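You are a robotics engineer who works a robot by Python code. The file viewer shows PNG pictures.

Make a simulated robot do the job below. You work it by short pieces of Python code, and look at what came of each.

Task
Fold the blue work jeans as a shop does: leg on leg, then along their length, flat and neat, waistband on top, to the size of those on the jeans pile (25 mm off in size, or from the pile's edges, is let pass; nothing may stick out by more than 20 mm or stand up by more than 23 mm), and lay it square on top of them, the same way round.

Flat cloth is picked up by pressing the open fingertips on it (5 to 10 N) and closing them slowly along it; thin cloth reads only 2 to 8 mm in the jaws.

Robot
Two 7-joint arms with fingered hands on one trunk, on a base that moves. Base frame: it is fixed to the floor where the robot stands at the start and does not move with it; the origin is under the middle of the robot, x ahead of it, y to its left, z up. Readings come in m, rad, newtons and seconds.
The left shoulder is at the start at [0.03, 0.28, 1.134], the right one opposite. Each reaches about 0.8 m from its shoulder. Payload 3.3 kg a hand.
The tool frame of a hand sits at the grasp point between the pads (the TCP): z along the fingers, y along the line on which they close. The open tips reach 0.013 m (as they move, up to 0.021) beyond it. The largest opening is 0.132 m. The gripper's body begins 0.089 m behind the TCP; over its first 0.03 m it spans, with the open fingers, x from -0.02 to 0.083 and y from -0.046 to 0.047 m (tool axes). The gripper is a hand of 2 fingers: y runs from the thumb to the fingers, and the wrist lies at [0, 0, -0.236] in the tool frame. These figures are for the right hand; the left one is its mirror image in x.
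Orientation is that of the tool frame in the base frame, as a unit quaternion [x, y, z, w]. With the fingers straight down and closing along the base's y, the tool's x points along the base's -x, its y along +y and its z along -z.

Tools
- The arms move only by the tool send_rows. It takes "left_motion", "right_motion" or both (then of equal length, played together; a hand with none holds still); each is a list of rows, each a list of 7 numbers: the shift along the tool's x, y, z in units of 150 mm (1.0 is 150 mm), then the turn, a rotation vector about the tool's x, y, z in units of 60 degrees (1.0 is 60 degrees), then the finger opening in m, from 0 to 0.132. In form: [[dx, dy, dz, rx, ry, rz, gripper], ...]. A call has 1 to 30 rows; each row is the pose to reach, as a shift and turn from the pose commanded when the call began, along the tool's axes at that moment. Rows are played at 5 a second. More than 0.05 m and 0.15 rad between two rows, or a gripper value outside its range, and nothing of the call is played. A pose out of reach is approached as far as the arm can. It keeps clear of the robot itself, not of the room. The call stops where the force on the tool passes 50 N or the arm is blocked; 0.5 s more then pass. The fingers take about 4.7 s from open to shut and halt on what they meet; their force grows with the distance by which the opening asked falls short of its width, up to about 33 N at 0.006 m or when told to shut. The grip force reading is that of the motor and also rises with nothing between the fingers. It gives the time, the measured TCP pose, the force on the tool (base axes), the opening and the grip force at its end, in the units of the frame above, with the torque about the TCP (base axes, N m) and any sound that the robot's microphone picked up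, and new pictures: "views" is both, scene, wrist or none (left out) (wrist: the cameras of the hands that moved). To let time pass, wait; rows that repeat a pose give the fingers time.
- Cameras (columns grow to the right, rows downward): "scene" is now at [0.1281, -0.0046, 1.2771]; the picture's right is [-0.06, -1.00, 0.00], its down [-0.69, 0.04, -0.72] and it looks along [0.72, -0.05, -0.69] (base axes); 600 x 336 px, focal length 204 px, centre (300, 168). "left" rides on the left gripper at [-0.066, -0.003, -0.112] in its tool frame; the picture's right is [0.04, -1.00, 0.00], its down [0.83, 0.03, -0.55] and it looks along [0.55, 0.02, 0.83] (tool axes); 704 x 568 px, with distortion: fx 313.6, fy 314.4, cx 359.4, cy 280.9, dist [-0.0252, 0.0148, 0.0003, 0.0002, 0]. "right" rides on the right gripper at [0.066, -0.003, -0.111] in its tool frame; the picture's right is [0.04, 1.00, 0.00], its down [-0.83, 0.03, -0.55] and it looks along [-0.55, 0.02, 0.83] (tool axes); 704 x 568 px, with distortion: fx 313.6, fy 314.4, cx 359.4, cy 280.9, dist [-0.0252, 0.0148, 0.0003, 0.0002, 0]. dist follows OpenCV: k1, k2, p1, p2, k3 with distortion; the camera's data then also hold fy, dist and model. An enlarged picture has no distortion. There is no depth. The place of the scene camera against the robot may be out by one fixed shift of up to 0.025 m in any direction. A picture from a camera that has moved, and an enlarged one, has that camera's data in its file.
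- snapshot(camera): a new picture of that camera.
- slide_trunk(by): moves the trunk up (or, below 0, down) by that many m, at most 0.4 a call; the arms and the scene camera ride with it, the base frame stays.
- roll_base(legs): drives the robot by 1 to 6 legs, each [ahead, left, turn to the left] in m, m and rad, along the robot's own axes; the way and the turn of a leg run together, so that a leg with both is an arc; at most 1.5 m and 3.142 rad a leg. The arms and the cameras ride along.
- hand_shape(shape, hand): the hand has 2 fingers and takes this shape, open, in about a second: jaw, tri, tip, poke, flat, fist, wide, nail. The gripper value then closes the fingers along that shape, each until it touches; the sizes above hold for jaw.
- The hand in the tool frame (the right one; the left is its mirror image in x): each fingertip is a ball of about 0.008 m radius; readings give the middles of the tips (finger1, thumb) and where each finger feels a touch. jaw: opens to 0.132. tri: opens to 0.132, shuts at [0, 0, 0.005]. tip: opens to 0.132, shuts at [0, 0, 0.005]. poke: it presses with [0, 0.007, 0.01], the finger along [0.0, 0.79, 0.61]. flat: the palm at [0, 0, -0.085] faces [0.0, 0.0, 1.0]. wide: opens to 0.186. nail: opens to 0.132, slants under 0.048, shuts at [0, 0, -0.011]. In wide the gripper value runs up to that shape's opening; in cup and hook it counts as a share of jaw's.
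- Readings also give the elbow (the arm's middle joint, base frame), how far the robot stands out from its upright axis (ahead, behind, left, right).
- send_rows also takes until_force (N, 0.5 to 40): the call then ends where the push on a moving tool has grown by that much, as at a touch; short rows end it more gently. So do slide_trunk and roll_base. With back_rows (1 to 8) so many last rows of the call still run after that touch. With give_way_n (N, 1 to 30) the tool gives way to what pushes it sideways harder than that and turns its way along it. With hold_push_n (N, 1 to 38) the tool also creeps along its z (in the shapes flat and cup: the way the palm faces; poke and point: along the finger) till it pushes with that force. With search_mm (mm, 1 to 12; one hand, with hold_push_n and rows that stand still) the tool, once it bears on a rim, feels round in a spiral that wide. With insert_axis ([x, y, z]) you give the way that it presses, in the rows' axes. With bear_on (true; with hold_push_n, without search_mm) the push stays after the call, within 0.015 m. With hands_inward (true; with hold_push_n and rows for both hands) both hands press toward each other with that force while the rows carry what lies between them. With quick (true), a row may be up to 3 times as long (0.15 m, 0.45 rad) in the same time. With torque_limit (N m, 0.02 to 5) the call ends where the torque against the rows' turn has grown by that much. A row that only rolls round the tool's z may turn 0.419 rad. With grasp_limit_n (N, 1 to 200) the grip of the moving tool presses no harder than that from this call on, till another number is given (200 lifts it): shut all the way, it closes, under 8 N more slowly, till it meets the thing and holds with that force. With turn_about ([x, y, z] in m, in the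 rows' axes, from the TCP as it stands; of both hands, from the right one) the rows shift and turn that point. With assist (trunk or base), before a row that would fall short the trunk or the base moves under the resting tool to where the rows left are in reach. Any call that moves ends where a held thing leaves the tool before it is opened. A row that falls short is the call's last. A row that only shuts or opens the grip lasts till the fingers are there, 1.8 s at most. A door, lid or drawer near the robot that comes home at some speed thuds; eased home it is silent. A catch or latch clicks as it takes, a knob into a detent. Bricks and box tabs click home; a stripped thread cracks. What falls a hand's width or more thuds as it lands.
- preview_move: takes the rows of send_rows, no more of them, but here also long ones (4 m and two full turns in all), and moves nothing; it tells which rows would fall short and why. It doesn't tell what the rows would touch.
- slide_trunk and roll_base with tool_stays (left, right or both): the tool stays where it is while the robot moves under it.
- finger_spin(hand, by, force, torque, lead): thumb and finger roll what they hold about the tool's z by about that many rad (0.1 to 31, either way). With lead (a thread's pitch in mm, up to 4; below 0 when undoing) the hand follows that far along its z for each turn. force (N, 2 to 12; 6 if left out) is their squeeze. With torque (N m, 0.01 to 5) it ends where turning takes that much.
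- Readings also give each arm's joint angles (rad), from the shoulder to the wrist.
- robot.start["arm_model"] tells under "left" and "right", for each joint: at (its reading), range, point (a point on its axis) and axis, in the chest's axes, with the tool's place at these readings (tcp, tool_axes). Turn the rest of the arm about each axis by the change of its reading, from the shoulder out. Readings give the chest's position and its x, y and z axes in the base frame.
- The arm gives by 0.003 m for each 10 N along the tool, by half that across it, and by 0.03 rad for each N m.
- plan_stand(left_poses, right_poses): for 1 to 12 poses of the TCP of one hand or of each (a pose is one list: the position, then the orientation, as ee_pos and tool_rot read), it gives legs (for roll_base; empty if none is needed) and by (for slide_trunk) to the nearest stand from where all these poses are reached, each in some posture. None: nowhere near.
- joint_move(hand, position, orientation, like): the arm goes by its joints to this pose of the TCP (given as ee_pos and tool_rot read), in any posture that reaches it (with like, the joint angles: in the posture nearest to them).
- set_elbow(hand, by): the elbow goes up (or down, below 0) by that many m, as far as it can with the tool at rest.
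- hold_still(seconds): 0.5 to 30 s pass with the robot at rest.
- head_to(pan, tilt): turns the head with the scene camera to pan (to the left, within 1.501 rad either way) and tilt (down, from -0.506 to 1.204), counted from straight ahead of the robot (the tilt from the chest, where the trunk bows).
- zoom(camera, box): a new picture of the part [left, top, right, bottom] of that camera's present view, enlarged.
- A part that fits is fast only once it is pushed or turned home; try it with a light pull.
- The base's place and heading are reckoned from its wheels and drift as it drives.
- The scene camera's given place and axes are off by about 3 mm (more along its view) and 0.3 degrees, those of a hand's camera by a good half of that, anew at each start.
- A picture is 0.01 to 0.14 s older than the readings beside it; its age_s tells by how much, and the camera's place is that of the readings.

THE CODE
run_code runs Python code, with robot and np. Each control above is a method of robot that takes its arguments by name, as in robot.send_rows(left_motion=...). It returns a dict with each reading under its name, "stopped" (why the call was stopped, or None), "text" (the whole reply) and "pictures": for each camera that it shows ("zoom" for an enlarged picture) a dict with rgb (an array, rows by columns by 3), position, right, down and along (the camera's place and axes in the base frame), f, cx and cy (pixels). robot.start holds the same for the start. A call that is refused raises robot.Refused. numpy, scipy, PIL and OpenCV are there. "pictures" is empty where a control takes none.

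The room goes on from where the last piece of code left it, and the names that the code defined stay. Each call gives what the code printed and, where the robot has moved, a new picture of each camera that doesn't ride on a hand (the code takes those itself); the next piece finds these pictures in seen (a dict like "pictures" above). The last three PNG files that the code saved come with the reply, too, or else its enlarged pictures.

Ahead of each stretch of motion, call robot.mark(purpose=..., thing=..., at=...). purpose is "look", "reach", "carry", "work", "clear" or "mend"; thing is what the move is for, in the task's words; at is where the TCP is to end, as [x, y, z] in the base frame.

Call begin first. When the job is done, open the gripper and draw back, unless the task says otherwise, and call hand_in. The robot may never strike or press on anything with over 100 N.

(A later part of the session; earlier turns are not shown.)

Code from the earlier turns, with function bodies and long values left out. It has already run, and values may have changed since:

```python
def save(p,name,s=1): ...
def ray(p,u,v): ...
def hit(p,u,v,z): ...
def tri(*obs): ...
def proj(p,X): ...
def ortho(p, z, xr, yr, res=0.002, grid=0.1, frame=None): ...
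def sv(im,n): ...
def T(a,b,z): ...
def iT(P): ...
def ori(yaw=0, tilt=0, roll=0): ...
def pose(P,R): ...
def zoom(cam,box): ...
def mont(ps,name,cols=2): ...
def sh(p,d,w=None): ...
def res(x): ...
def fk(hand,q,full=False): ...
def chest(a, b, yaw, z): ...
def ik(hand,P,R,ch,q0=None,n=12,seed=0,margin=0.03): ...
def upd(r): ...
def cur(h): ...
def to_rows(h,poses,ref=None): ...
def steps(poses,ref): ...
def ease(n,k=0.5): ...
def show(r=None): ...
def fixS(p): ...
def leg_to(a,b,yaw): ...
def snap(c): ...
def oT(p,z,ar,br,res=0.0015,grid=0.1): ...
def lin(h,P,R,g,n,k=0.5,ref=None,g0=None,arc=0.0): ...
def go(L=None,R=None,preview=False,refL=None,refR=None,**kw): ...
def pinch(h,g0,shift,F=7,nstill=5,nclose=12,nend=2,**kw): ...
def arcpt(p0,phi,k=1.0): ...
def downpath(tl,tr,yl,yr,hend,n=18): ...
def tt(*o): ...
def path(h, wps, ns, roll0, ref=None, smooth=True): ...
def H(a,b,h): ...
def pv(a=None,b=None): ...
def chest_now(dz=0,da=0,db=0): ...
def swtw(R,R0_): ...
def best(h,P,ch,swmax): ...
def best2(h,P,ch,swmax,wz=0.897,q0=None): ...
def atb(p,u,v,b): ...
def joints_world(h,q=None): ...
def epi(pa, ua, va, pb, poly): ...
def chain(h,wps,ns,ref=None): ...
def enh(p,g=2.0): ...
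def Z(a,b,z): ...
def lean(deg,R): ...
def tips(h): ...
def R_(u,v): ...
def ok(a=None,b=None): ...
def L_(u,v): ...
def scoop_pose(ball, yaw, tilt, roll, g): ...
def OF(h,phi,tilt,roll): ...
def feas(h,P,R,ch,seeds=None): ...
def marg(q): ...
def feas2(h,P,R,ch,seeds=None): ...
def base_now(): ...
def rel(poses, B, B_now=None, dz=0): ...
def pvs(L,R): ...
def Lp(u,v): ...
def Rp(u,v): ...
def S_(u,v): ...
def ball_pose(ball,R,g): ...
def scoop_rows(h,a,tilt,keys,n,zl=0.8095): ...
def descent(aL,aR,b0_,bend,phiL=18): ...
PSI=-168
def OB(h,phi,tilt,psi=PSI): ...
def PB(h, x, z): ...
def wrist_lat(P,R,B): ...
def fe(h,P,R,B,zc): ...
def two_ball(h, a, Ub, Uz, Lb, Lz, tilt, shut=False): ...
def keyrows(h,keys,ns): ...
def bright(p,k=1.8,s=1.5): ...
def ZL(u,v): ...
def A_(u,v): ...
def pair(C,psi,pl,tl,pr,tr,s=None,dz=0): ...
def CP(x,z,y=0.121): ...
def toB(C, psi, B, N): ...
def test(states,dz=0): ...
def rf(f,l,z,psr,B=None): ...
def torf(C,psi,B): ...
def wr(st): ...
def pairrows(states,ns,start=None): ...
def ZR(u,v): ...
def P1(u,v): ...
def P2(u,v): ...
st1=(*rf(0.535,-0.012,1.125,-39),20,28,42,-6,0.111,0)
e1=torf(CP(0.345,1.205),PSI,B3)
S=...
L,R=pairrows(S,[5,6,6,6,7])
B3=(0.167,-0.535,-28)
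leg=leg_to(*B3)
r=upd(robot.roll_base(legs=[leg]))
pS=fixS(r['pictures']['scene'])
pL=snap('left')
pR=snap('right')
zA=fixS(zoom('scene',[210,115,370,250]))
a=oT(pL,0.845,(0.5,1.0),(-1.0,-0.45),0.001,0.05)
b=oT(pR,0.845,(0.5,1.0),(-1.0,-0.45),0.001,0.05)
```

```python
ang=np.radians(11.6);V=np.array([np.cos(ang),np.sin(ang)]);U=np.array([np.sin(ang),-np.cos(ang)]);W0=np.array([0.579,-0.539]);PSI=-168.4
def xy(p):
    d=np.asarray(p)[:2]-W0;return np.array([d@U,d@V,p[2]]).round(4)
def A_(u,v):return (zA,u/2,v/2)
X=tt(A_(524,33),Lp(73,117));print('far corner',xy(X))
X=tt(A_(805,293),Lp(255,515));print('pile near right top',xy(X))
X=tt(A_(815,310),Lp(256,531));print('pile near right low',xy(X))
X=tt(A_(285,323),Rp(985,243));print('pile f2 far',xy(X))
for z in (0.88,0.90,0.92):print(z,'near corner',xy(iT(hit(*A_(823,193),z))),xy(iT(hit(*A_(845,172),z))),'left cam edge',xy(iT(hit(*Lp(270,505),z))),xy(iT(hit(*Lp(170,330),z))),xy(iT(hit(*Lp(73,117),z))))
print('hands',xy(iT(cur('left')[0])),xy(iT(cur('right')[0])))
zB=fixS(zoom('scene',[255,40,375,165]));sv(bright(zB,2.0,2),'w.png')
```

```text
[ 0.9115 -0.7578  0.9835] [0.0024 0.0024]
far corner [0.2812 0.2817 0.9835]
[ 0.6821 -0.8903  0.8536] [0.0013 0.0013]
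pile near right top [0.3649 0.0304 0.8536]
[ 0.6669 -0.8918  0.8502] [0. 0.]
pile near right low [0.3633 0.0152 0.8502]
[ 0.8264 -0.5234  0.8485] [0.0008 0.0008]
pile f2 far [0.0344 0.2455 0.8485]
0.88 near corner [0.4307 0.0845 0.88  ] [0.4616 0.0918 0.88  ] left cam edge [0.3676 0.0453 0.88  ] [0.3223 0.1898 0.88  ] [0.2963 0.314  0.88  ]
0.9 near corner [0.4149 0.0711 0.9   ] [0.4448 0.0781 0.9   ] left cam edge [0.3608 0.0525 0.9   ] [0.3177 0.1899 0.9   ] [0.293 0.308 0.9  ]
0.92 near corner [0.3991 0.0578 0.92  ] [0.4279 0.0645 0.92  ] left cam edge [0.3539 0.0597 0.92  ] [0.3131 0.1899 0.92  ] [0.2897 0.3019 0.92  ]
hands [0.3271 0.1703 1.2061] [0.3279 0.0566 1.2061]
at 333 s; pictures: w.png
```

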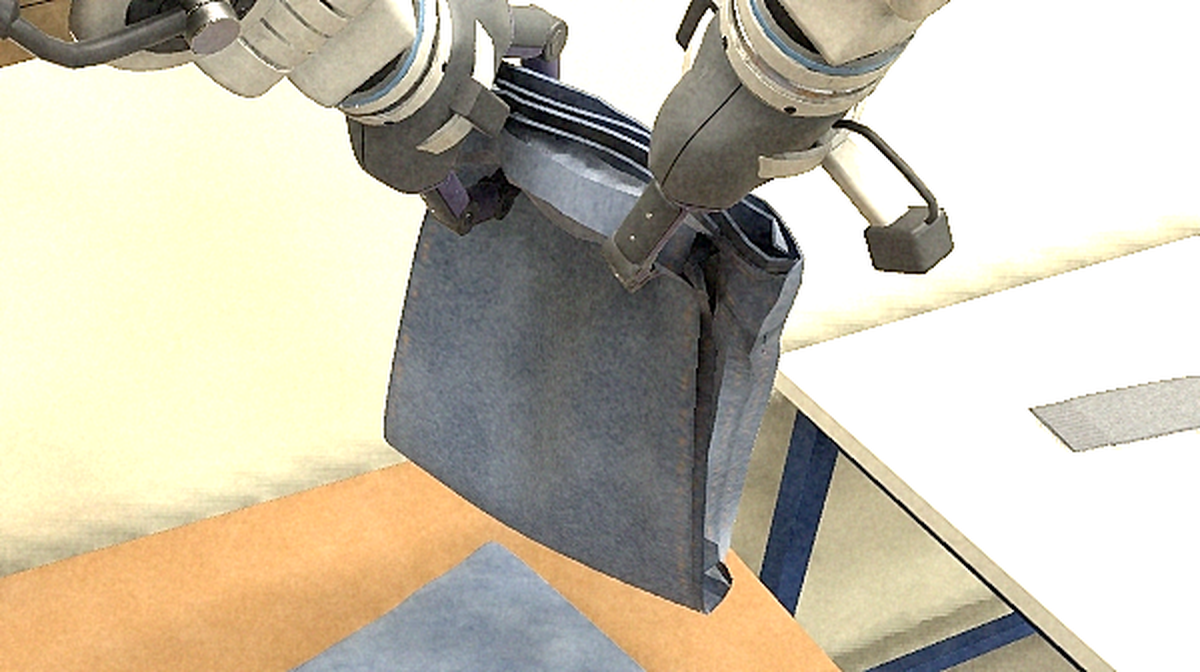

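```python
zL=zoom('left',[20,30,260,230]);sv(bright(zL,1.5,1.5),'zl.png')
zF=fixS(zoom('scene',[262,105,352,165]));sv(bright(zF,2.2,2),'w.png')
pL=snap('left');pR=snap('right');print(iT(pL['position']),xy(iT(pL['position'])),xy(iT(pR['position'])),xy(iT(zF['position'])))
zR=zoom('right',[280,0,500,260]);sv(bright(zR,1.5,1.5),'zr.png')
```

```text
[ 0.81253685 -0.7246201   1.2864    ] [0.2288 0.1914 1.2864] [ 0.314  -0.0615  1.2571] [-0.023  -0.3002  1.4552]
at 333 s; pictures: zl.png, w.png, zr.png
```

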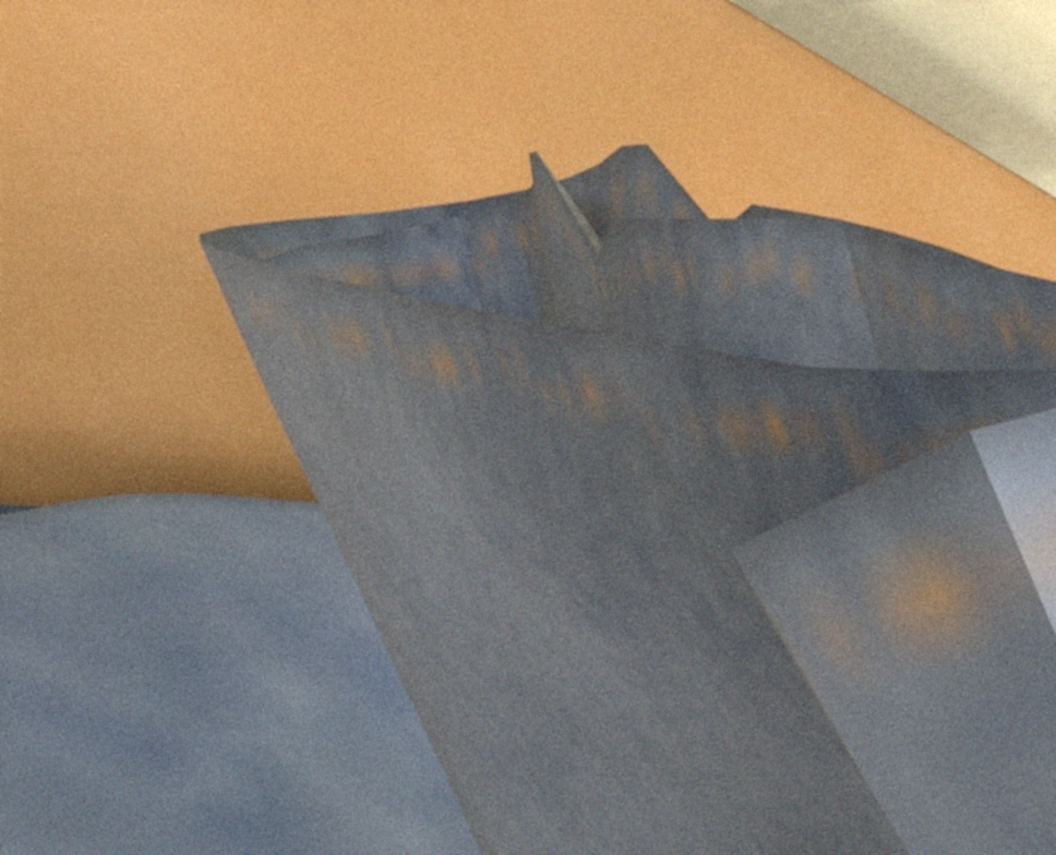

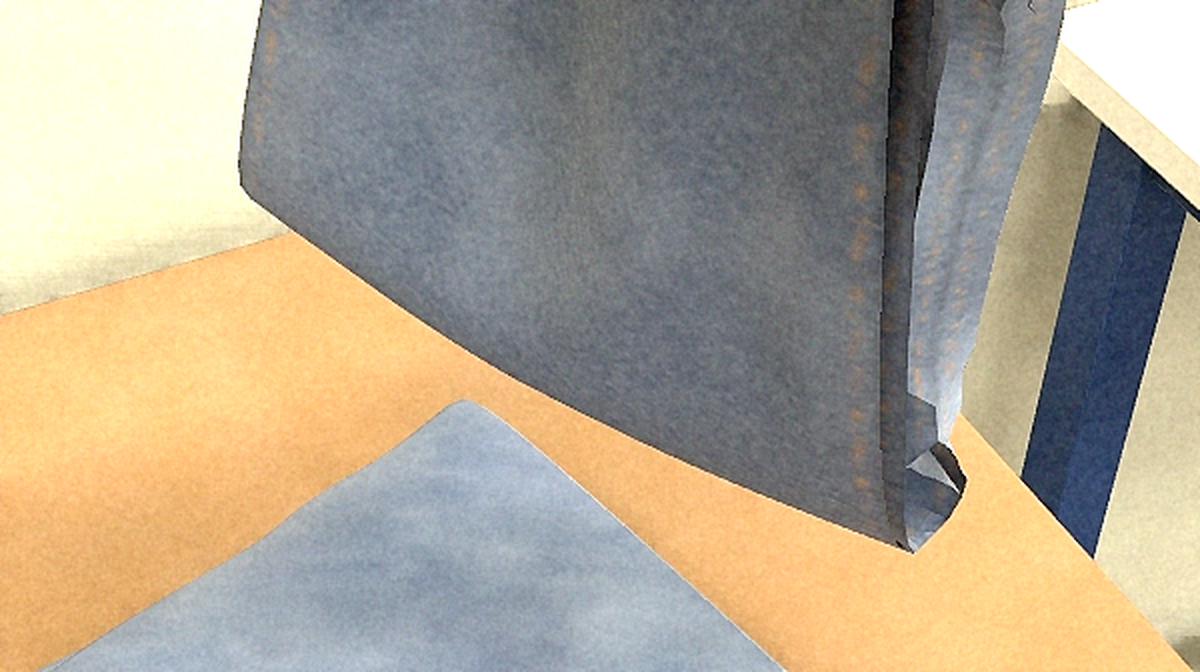

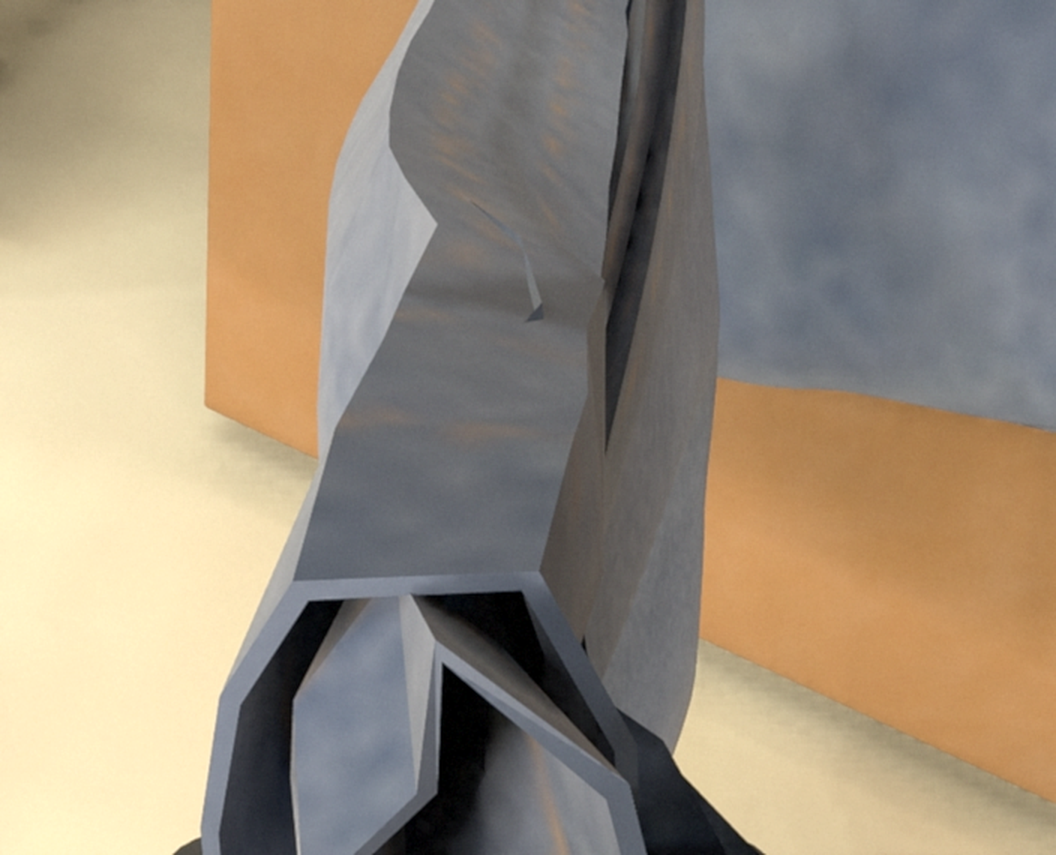

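```python
def F_(u,v):return (zF,u/2,v/2)
def ZL(u,v):return (zL,u/1.5,v/1.5)
def ZR(u,v):return (zR,u/1.5,v/1.5)
for o in [(F_(241,184),ZL(201,235)),(F_(241,184),ZR(693,685)),(ZL(201,235),ZR(693,685))]:
    X,e=tri(*o);print(xy(iT(X)),np.round(e,4))
polyS=np.array([(241,184),(400,298),(520,378),(700,463),(912,552)])/2
for p in [(260,370),(330,530),(400,680),(480,850)]:
    b=epi(zL,p[0]/1.5,p[1]/1.5,zF,polyS);print('L',p,xy(b[0]),round(b[1],4))
for p in [(706,500),(718,330),(708,150),(702,0)]:
    b=epi(zR,p[0]/1.5,p[1]/1.5,zF,polyS);print('R',p,xy(b[0]),round(b[1],4))
for z in (0.90,0.92,0.94,0.96,0.98):print(z,xy(iT(hit(*F_(912,552),z))),xy(iT(hit(*F_(241,184),z))),xy(iT(hit(*ZL(201,235),z))),xy(iT(hit(*ZR(718,330),z))),xy(iT(hit(*ZR(693,685),z))))
```

```text
[0.2853 0.2811 0.9834] [0.0006 0.0006]
[0.2805 0.2755 0.9939] [0.0045 0.0045]
[0.2819 0.2756 1.    ] [0.0009 0.0009]
L (260, 370) [0.2908 0.2629 0.979 ] 0.0002
L (330, 530) [0.2972 0.2391 0.974 ] 0.0001
L (400, 680) [0.3043 0.2142 0.968 ] 0.0002
L (480, 850) [0.3129 0.1818 0.963 ] 0.0001
R (706, 500) [0.3011 0.2138 0.971 ] 0.0001
R (718, 330) [0.3171 0.1574 0.964 ] 0.0004
R (708, 150) [0.3338 0.1142 0.96  ] 0.0003
R (702, 0) [0.3448 0.0834 0.96  ] 0.0004
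0.9 [0.4132 0.069  0.9   ] [0.3391 0.3842 0.9   ] [0.3016 0.3054 0.9   ] [0.3172 0.2057 0.9   ] [0.2682 0.4059 0.9   ]
0.92 [0.3975 0.0557 0.92  ] [0.3261 0.3595 0.92  ] [0.2978 0.2995 0.92  ] [0.317  0.1907 0.92  ] [0.2708 0.3798 0.92  ]
0.94 [0.3818 0.0424 0.94  ] [0.313  0.3349 0.94  ] [0.294  0.2936 0.94  ] [0.3168 0.1757 0.94  ] [0.2734 0.3536 0.94  ]
0.96 [0.3661 0.0291 0.96  ] [0.3    0.3102 0.96  ] [0.2903 0.2877 0.96  ] [0.3166 0.1608 0.96  ] [0.2759 0.3274 0.96  ]
0.98 [0.3503 0.0158 0.98  ] [0.287  0.2856 0.98  ] [0.2865 0.2818 0.98  ] [0.3165 0.1458 0.98  ] [0.2785 0.3012 0.98  ]
at 333 s; pictures: none, as the robot has not moved
```

```python
def PP(x,y,z):
    p=W0+U*x+V*y;return Z(p[0],p[1],z)
def HP(h,x,y,z,phi,tilt,dpsi=0,g=0): return (PP(x,y,z),OB(h,phi,tilt,PSI+dpsi),g)
def hrows(h,keys,ns):
    from scipy.interpolate import PchipInterpolator
    K=np.array(keys,float);t=np.r_[0,np.cumsum(ns)].astype(float);n=int(t[-1]);f=PchipInterpolator(t,K)
    return [HP(h,*k) for k in f(np.minimum(ease(n,0.5)*n,n))]
kL0=(0.3271,0.1703,1.2061,52,-20,0,0);kR0=(0.3279,0.0566,1.2061,18,-35,0,0)
for h,k in (('left',kL0),('right',kR0)):
    p=HP(h,*k);print(np.linalg.norm(p[0]-cur(h)[0]),np.degrees((p[1].inv()*cur(h)[1]).magnitude()))
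for xl,ph,tl in [(0.352,48,-18),(0.352,52,-20),(0.345,52,-20),(0.352,58,-20),(0.34,52,-20)]:
    kL1=(xl,0.171,1.132,ph,tl,-4,0);kR1=(xl-0.028,0.062,1.141,18,-33,-4,0)
    L=hrows('left',[kL0,kL1],[8]);R=hrows('right',[kR0,kR1],[8]);print(xl,ph,tl,pvs(L,R))
```

```text
2.2393971846022664e-05 1.2960764173702801
5.844895770588646e-05 0.44837378889040436
0.352 48 -18 left hand would fall short: row 7, 8 (row 7: joint 3 at its end (1 is at the shoulder); short by 0.01 m and 0.017 rad; no clear posture reaches the last pose from here; it does with the base 0.1 m ahead and 0.0 to the left; with assist the robot looks for a place from which the rows are in reach)
0.352 52 -20 every row is in reach
0.345 52 -20 every row is in reach
0.352 58 -20 every row is in reach
0.34 52 -20 every row is in reach
at 333 s; pictures: scene
```

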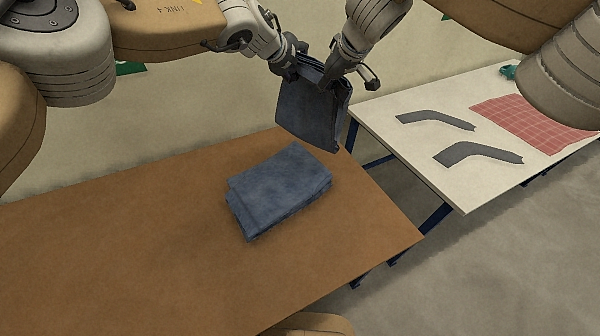

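```python
kL1=(0.352,0.171,1.132,52,-20,-4,0);kR1=(0.324,0.062,1.141,18,-33,-4,0)
L=hrows('left',[kL0,kL1],[8]);R=hrows('right',[kR0,kR1],[8]);L+=[L[-1]]*2;R+=[R[-1]]*2
if ok(L,R):
    r=go(L=L,R=R,views='none')
    zF=fixS(zoom('scene',[255,95,375,200]));sv(bright(zF,2.0,2),'w.png')
    pL=snap('left');pR=snap('right');save(pL,'l.png',1.5);save(pR,'r.png',1.5)
```

```text
left T [ 0.8182 -0.8526  1.1313] F [-2.6  1.2 -3. ] gap 0.017 gf 33.7 q [1.611, -0.244, -2.409, 0.248, -0.26, 0.405, -1.098] elb [ 0.519 -0.5    1.305]
right T [ 0.7052 -0.8447  1.1397] F [ 3.6 -0.2 -2.7] gap 0.015 gf 33.0 q [1.744, -0.175, -1.538, 0.665, -1.178, -0.298, 0.066] elb [ 0.334 -0.847  1.364]
t 335.1 base T [ 0.1618 -0.5275] yaw -28.15 chest [0.27, -0.4908, 1.3155] stopped None
at 336 s; pictures: scene, w.png, l.png, r.png
```

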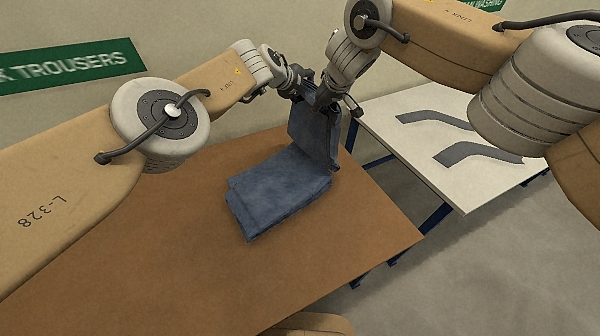

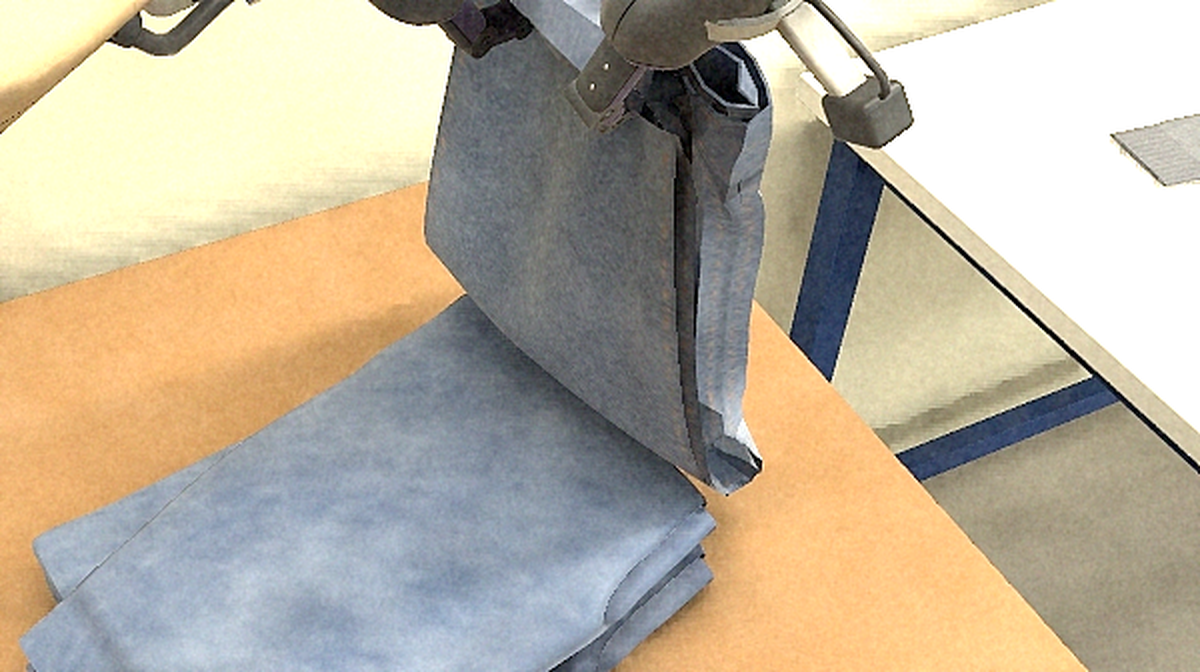

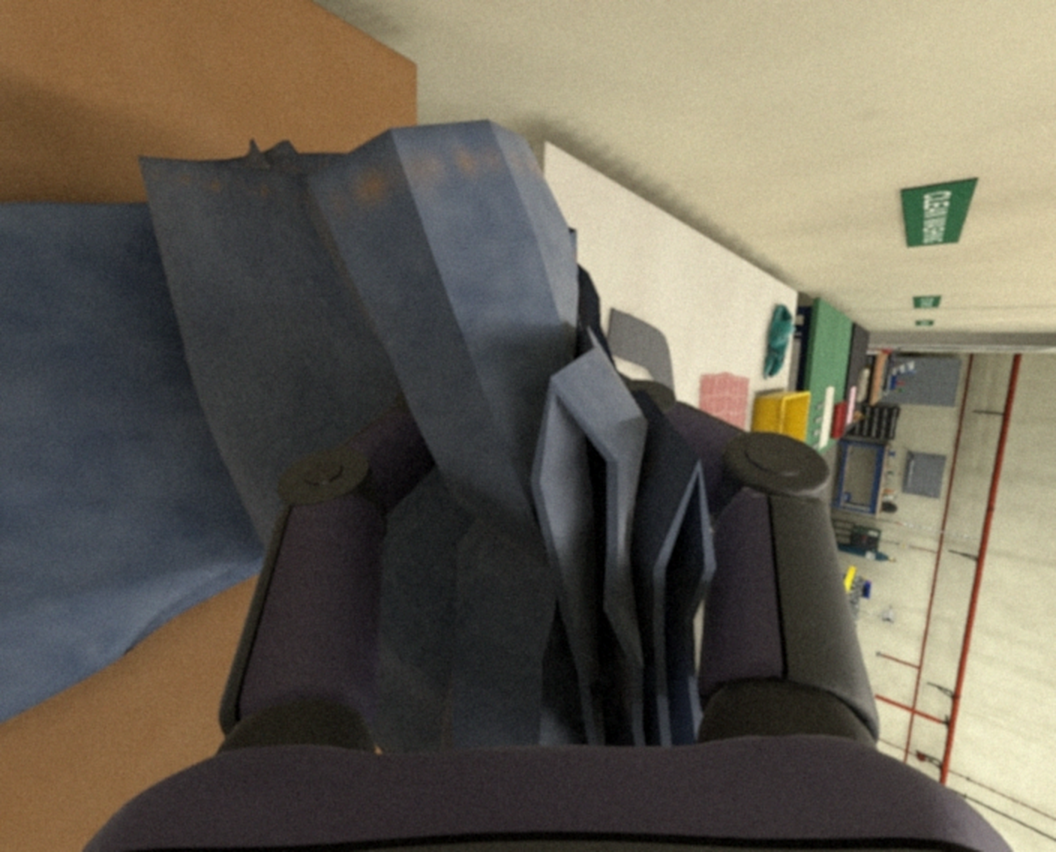

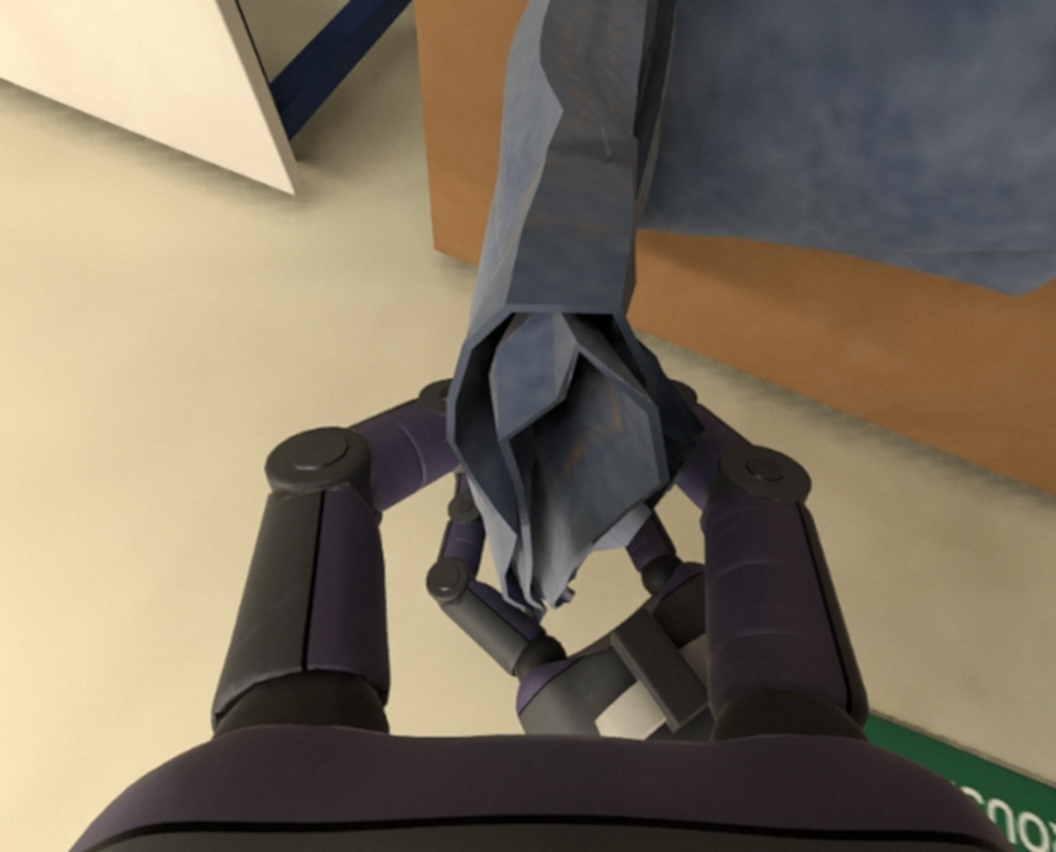

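```python
X,e=tri(F_(426,241),Lp(138,156));print('far',xy(iT(X)),np.round(e,4))
polyS=np.array([(426,241),(470,298),(530,360),(600,412),(680,468),(727,496)])/2
for p in [(160,250),(185,350),(215,440),(262,545)]:
    b=epi(pL,p[0]/1.5,p[1]/1.5,zF,polyS);print('L',p,xy(b[0]),round(b[1],4))
for p in [(636,280),(648,200),(665,100),(676,10)]:
    b=epi(pR,p[0]/1.5,p[1]/1.5,zF,polyS);print('R',p,xy(b[0]),round(b[1],4))
for z in (0.86,0.875,0.89,0.905):print(z,xy(iT(hit(*F_(727,496),z))),xy(iT(hit(*F_(762,466),z))))
```

```text
far [0.3368 0.276  0.9073] [0.0003 0.0003]
L (160, 250) [0.3381 0.2348 0.891 ] 0.0001
L (185, 350) [0.3365 0.1821 0.889 ] 0.0001
L (215, 440) [0.3378 0.1287 0.891 ] 0.0001
L (262, 545) [0.3451 0.0547 0.894 ] 0.0
R (636, 280) [0.3217 0.2443 0.928 ] 0.0002
R (648, 200) [0.3275 0.188  0.905 ] 0.0004
R (665, 100) [0.3301 0.1211 0.902 ] 0.0003
R (676, 10) [0.3332 0.0766 0.905 ] 0.0002
0.86 [0.378  0.0235 0.86  ] [0.4111 0.0284 0.86  ]
0.875 [0.3679 0.0154 0.875 ] [0.4002 0.0201 0.875 ]
0.89 [0.3578 0.0072 0.89  ] [0.3893 0.0119 0.89  ]
0.905 [ 3.477e-01 -9.000e-04  9.050e-01] [0.3783 0.0036 0.905 ]
at 336 s; pictures: none, as the robot has not moved
```

```python
kLs=[kL1,(0.328,0.171,1.110,52,-20,-4,0),(0.286,0.172,1.083,54,-20,-3,0),(0.244,0.172,1.048,56,-19,-2,0),(0.205,0.172,1.010,58,-18,-1,0),(0.175,0.172,0.982,58,-17,0,0)]
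kRs=[kR1,(0.302,0.062,1.118,18,-33,-4,0),(0.265,0.061,1.088,17,-33,-3,0),(0.228,0.060,1.051,15,-33,-2,0),(0.195,0.060,1.012,12,-33,-1,0),(0.169,0.060,0.983,10,-33,0,0)]
L=[HP('left',*k) for k in kLs[1:]];R=[HP('right',*k) for k in kRs[1:]]
print(pvs(L,R))
kL2=[(0.16,0.172,0.968,56,-16,0,0),(0.115,0.172,0.922,52,-14,0,0),(0.07,0.172,0.878,48,-12,0,0),(0.0,0.172,0.875,48,-12,0,0.02)]
kR2=[(0.156,0.060,0.968,18,-32,0,0),(0.113,0.060,0.922,26,-31,0,0),(0.07,0.060,0.878,34,-30,0,0),(0.0,0.060,0.875,34,-30,0,0.02)]
for B4 in [(0.165,-0.36,-28),(0.165,-0.33,-28),(0.165,-0.30,-30),(0.165,-0.27,-33)]:
    L=[HP('left',*k) for k in [kLs[4]]+kL2];R=[HP('right',*k) for k in [kRs[4]]+kR2]
    print(B4,pvs(rel(L,B4),rel(R,B4)))
```

```text
every row is in reach
(0.165, -0.36, -28) left hand would fall short: row 1 (row 1: joint 3 at its end (1 is at the shoulder); short by 0.043 m and 0.035 rad; another posture of the arm reaches the last pose; with assist the robot looks for a place from which the rows are in reach)
right hand would fall short: row 4, 5 (row 4: the arm would meet the robot's body; short by 0.005 m and 0.017 rad; no clear posture reaches the last pose from here; it does with the base 0.071 m ahead and 0.071 to the left; it does with the tool turned by [0.192, -0.035, 0.175] rad about the base axes; with assist the robot looks for a place from which the rows are in reach)
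(0.165, -0.33, -28) left hand would fall short: row 1, 2, 3 (row 1: joint 3 at its end (1 is at the shoulder); short by 0.114 m and 0.087 rad; another posture of the arm reaches the last pose; with assist the robot looks for a place from which the rows are in reach)
right hand would fall short: row 5 (row 5: the arm would meet the robot's body; short by 0.039 m and 0.0 rad; the last pose is in reach with the trunk moved by -0.1 m; with assist the robot looks for a place from which the rows are in reach)
(0.165, -0.3, -30) left hand would fall short: row 1, 2, 3, 4 (row 1: joint 3 at its end (1 is at the shoulder); short by 0.126 m and 0.122 rad; another posture of the arm reaches the last pose; with assist the robot looks for a place from which the rows are in reach)
right hand would fall short: row 5 (row 5: the arm would meet the robot's body; short by 0.022 m and 0.0 rad; the last pose is in reach with the trunk moved by -0.05 m; with assist the robot looks for a place from which the rows are in reach)
(0.165, -0.27, -33) left hand would fall short: row 1, 2, 3, 4 (row 1: joint 3 at its end (1 is at the shoulder); short by 0.123 m and 0.14 rad; another posture of the arm reaches the last pose; with assist the robot looks for a place from which the rows are in reach)
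right hand would fall short: row 5 (row 5: the arm would meet the robot's body; short by 0.029 m and 0.0 rad; the last pose is in reach with the trunk moved by -0.05 m; with assist the robot looks for a place from which the rows are in reach)
at 341 s; pictures: scene
```

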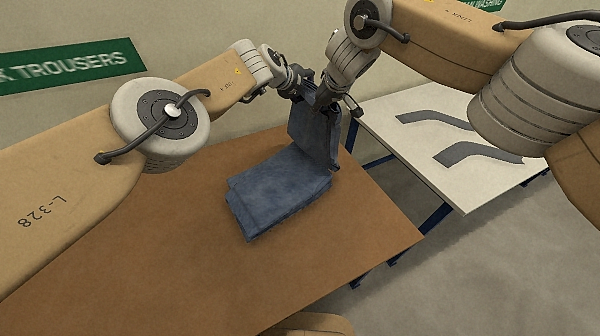

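```python
kLs=[kL1,(0.330,0.171,1.110,52,-20,-4,0),(0.288,0.172,1.083,53,-20,-3,0),(0.246,0.172,1.048,54,-19,-2,0),(0.205,0.172,1.008,55,-18,-1,0)]
kRs=[kR1,(0.304,0.062,1.118,18,-33,-4,0),(0.267,0.061,1.088,18,-33,-3,0),(0.230,0.060,1.051,17,-33,-2,0),(0.195,0.060,1.010,16,-33,-1,0)]
L=hrows('left',kLs,[4,4,4,4]);R=hrows('right',kRs,[4,4,4,4])
if ok(L,R):
    r=go(L=L,R=R,views='wrist');pL=r['pictures']['left'];pR=r['pictures']['right'];save(pL,'l.png',1.5);save(pR,'r.png',1.5)
    zF=fixS(zoom('scene',[215,105,375,245]));sv(bright(zF,1.8,2),'w.png')
```

```text
left T [ 0.7853 -0.7035  1.0084] F [ 0.3 -0.4 -3.1] gap 0.017 gf 32.6 q [1.517, 0.476, -2.112, 1.379, -0.058, -0.319, -1.508] elb [ 0.604 -0.318  1.286]
right T [ 0.6745 -0.7198  1.0117] F [ 0.1  1.  -0.2] gap 0.0152 gf 32.9 q [1.232, -0.255, -1.159, 0.897, -1.026, -0.951, -0.138] elb [ 0.33  -0.822  1.235]
t 349.5 base T [ 0.1618 -0.5275] yaw -28.15 chest [0.2692, -0.4891, 1.3159] stopped None
at 350 s; pictures: scene, l.png, r.png, w.png
```

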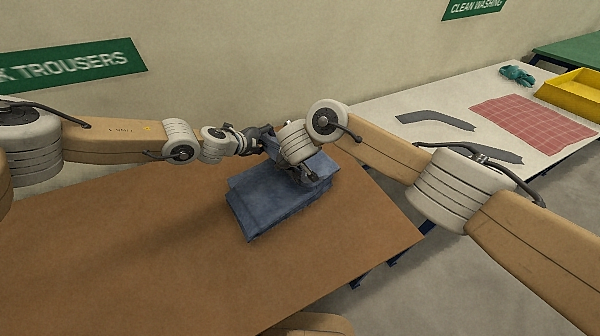

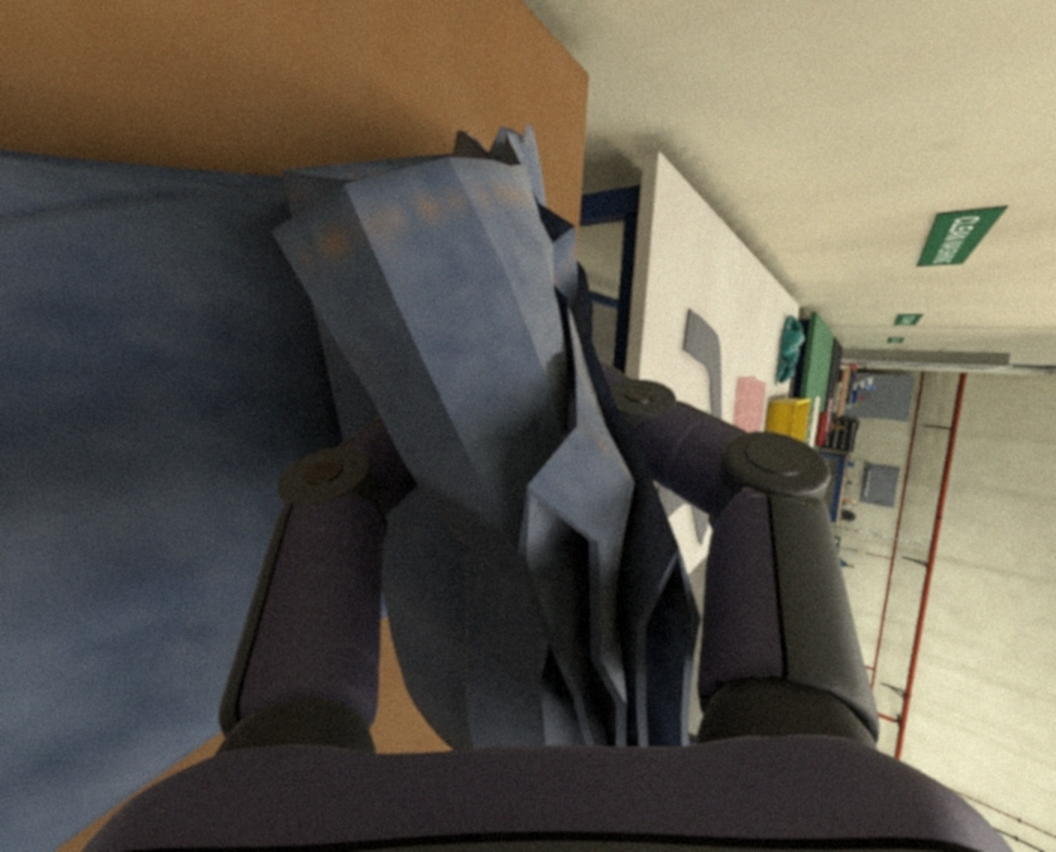

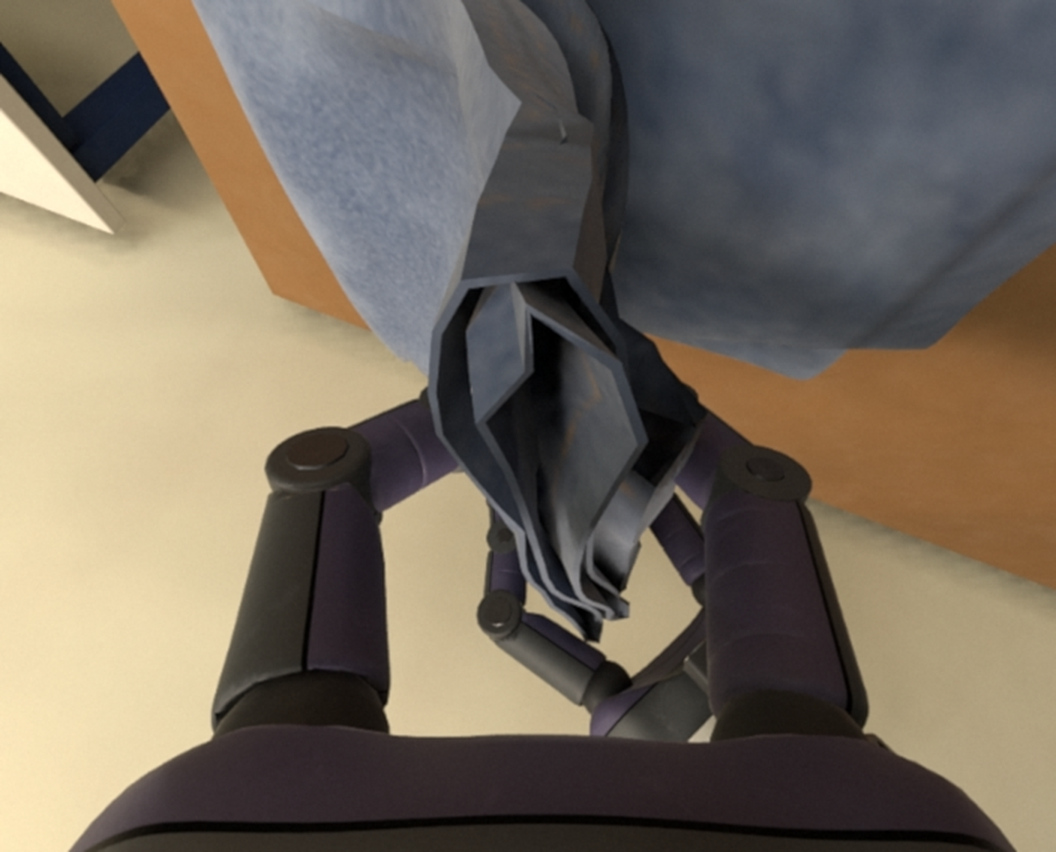

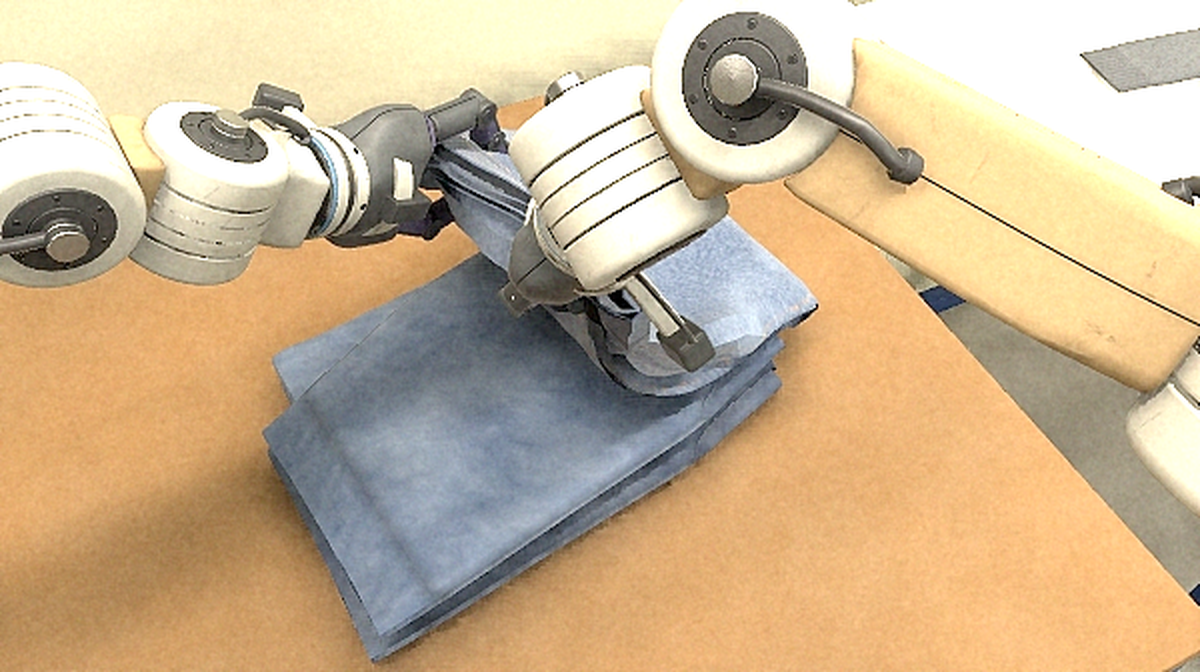

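```python
for z in (0.86,0.875):print(xy(iT(hit(*F_(818,305),z))),xy(iT(hit(*Rp(195,0),z))),xy(iT(hit(*Rp(300,230),z))),xy(iT(hit(*Rp(390,350),z))))
kL2=[kLs[4],(0.16,0.172,0.968,53,-16,0,0),(0.115,0.172,0.922,51,-14,0,0),(0.06,0.172,0.878,48,-12,0,0),(-0.02,0.172,0.875,48,-12,0,0.02)]
kR2=[kRs[4],(0.156,0.060,0.968,22,-32,0,0),(0.113,0.060,0.922,28,-31,0,0),(0.06,0.060,0.878,34,-30,0,0),(-0.02,0.060,0.875,30,-30,0,0.02)]
import re
def short(t): return ' | '.join(re.findall(r'(\w+) hand would fall short: (row [\d, ]+) \(row \d+: ([^;]*); short by ([\d.]+)',t) and [' '.join(x) for x in re.findall(r'(\w+) hand would fall short: (row [\d, ]+) \(row \d+: ([^;]*); short by ([\d.]+)',t)] or [t])
for dz in (0,-0.10):
  for B4 in [(0.162,-0.42,-28),(0.162,-0.38,-28),(0.162,-0.34,-28),(0.162,-0.30,-33)]:
    L=[HP('left',*k) for k in kL2];R=[HP('right',*k) for k in kR2]
    print(dz,B4,short(pvs(rel(L,B4,dz=dz),rel(R,B4,dz=dz))))
```

```text
[0.4083 0.0262 0.86  ] [0.4088 0.0641 0.86  ] [0.4271 0.2068 0.86  ] [0.3997 0.3604 0.86  ]
[0.3974 0.0179 0.875 ] [0.3923 0.0552 0.875 ] [0.4092 0.1876 0.875 ] [0.3838 0.33   0.875 ]
0 (0.162, -0.42, -28) right row 4, 5 the arm would meet the robot's body 0.069
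0 (0.162, -0.38, -28) left row 1 the arm is stretched 0.006 | right row 4, 5 the arm would meet the robot's body 0.034
0 (0.162, -0.34, -28) left row 1, 2, 3 the arm is stretched 0.046 | right row 5 the arm would meet the robot's body 0.079
0 (0.162, -0.3, -33) left row 1, 2, 3 the arm is stretched 0.05 | right row 4, 5 the arm would meet the robot's body 0.02
-0.1 (0.162, -0.42, -28) right row 4, 5 the arm would meet the robot's body 0.06
-0.1 (0.162, -0.38, -28) right row 4, 5 the arm would meet the robot's body 0.016
-0.1 (0.162, -0.34, -28) left row 1 the arm is stretched 0.022 | right row 5 the arm would meet the robot's body 0.029
-0.1 (0.162, -0.3, -33) left row 1, 2 joint 3 at its end (1 is at the shoulder) 0.028 | right row 5 the arm would meet the robot's body 0.036
at 350 s; pictures: scene
```

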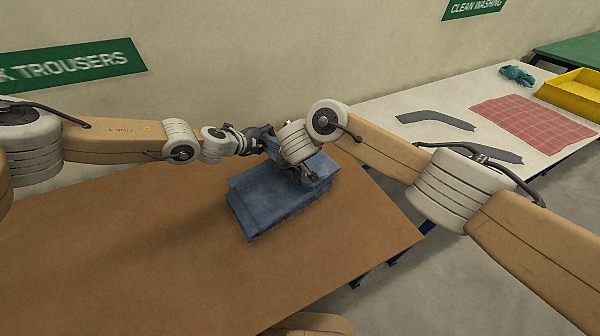

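```python
for dz,z0 in ((0,1.008),(-0.06,0.948)):
  kL2=[(0.138,0.172,z0,55,-18,-1,0),(0.095,0.172,(z0+0.878)/2-0.008,51,-14,0,0),(0.06,0.172,0.878,48,-12,0,0),(0.02,0.172,0.875,48,-12,0,0.02),(-0.02,0.172,0.875,48,-12,0,0.02)]
  kR2=[(0.128,0.060,z0,16,-33,-1,0),(0.092,0.060,(z0+0.878)/2-0.008,26,-31,0,0),(0.06,0.060,0.878,36,-30,0,0),(0.02,0.060,0.875,36,-30,0,0.02),(-0.02,0.060,0.875,36,-30,0,0.02)]
  for B4 in [(0.162,-0.34,-28),(0.165,-0.31,-26),(0.165,-0.28,-28),(0.175,-0.31,-20)]:
    L=[HP('left',*k) for k in kL2];R=[HP('right',*k) for k in kR2]
    print(dz,B4,short(pvs(rel(L,B4,dz=dz),rel(R,B4,dz=dz))))
```

```text
0 (0.162, -0.34, -28) right row 3, 4, 5 the arm would meet the robot's body 0.01
0 (0.165, -0.31, -26) left row 1, 2, 3 the arm is stretched 0.01 | right row 5 the arm would meet the robot's body 0.028
0 (0.165, -0.28, -28) left row 1, 2, 3 the arm is stretched 0.028
0 (0.175, -0.31, -20) left row 1, 2, 3 the arm is stretched 0.046
-0.06 (0.162, -0.34, -28) right row 4, 5 the arm would meet the robot's body 0.019
-0.06 (0.165, -0.31, -26) left row 1 the arm is stretched 0.01
-0.06 (0.165, -0.28, -28) left row 1, 2 the arm is stretched 0.028
-0.06 (0.175, -0.31, -20) left row 1, 2, 3 the arm is stretched 0.046
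at 350 s; pictures: scene
```

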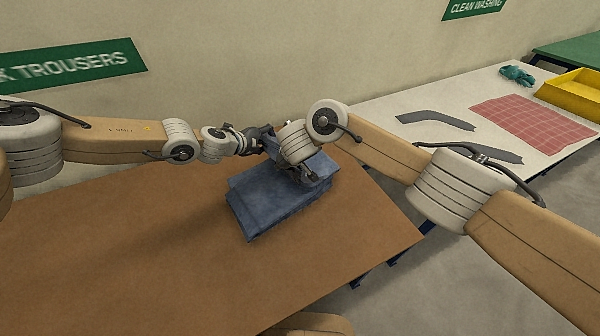

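```python
a0,b0,y0=base_now();d=0.070
r=upd(robot.roll_base(legs=[leg_to(a0-d*U[0]+0.002,b0-d*U[1],y0)]));show()
print(xy(iT(cur('left')[0])),xy(iT(cur('right')[0])))
pL=snap('left');pR=snap('right');save(pL,'l.png',1.5);save(pR,'r.png',1.5)
zF=fixS(zoom('scene',[225,105,385,245]));sv(bright(zF,1.8,2),'w.png')
```

```text
left T [ 0.7734 -0.6362  1.0083] F [ 0.3 -0.8 -2.7] gap 0.017 gf 33.0 q [1.517, 0.476, -2.112, 1.379, -0.058, -0.319, -1.508] elb [ 0.592 -0.251  1.286]
right T [ 0.6626 -0.652   1.011 ] F [ 0.5  0.9 -0.9] gap 0.015 gf 33.3 q [1.232, -0.257, -1.161, 0.895, -1.023, -0.951, -0.14] elb [ 0.318 -0.755  1.235]
t 351.5 base T [ 0.1535 -0.4652] yaw -27.57 chest [0.2449, -0.4251, 1.3159] stopped None
[0.1343 0.1709 1.0083] [0.1274 0.0592 1.011 ]
at 352 s; pictures: scene, l.png, r.png, w.png
```

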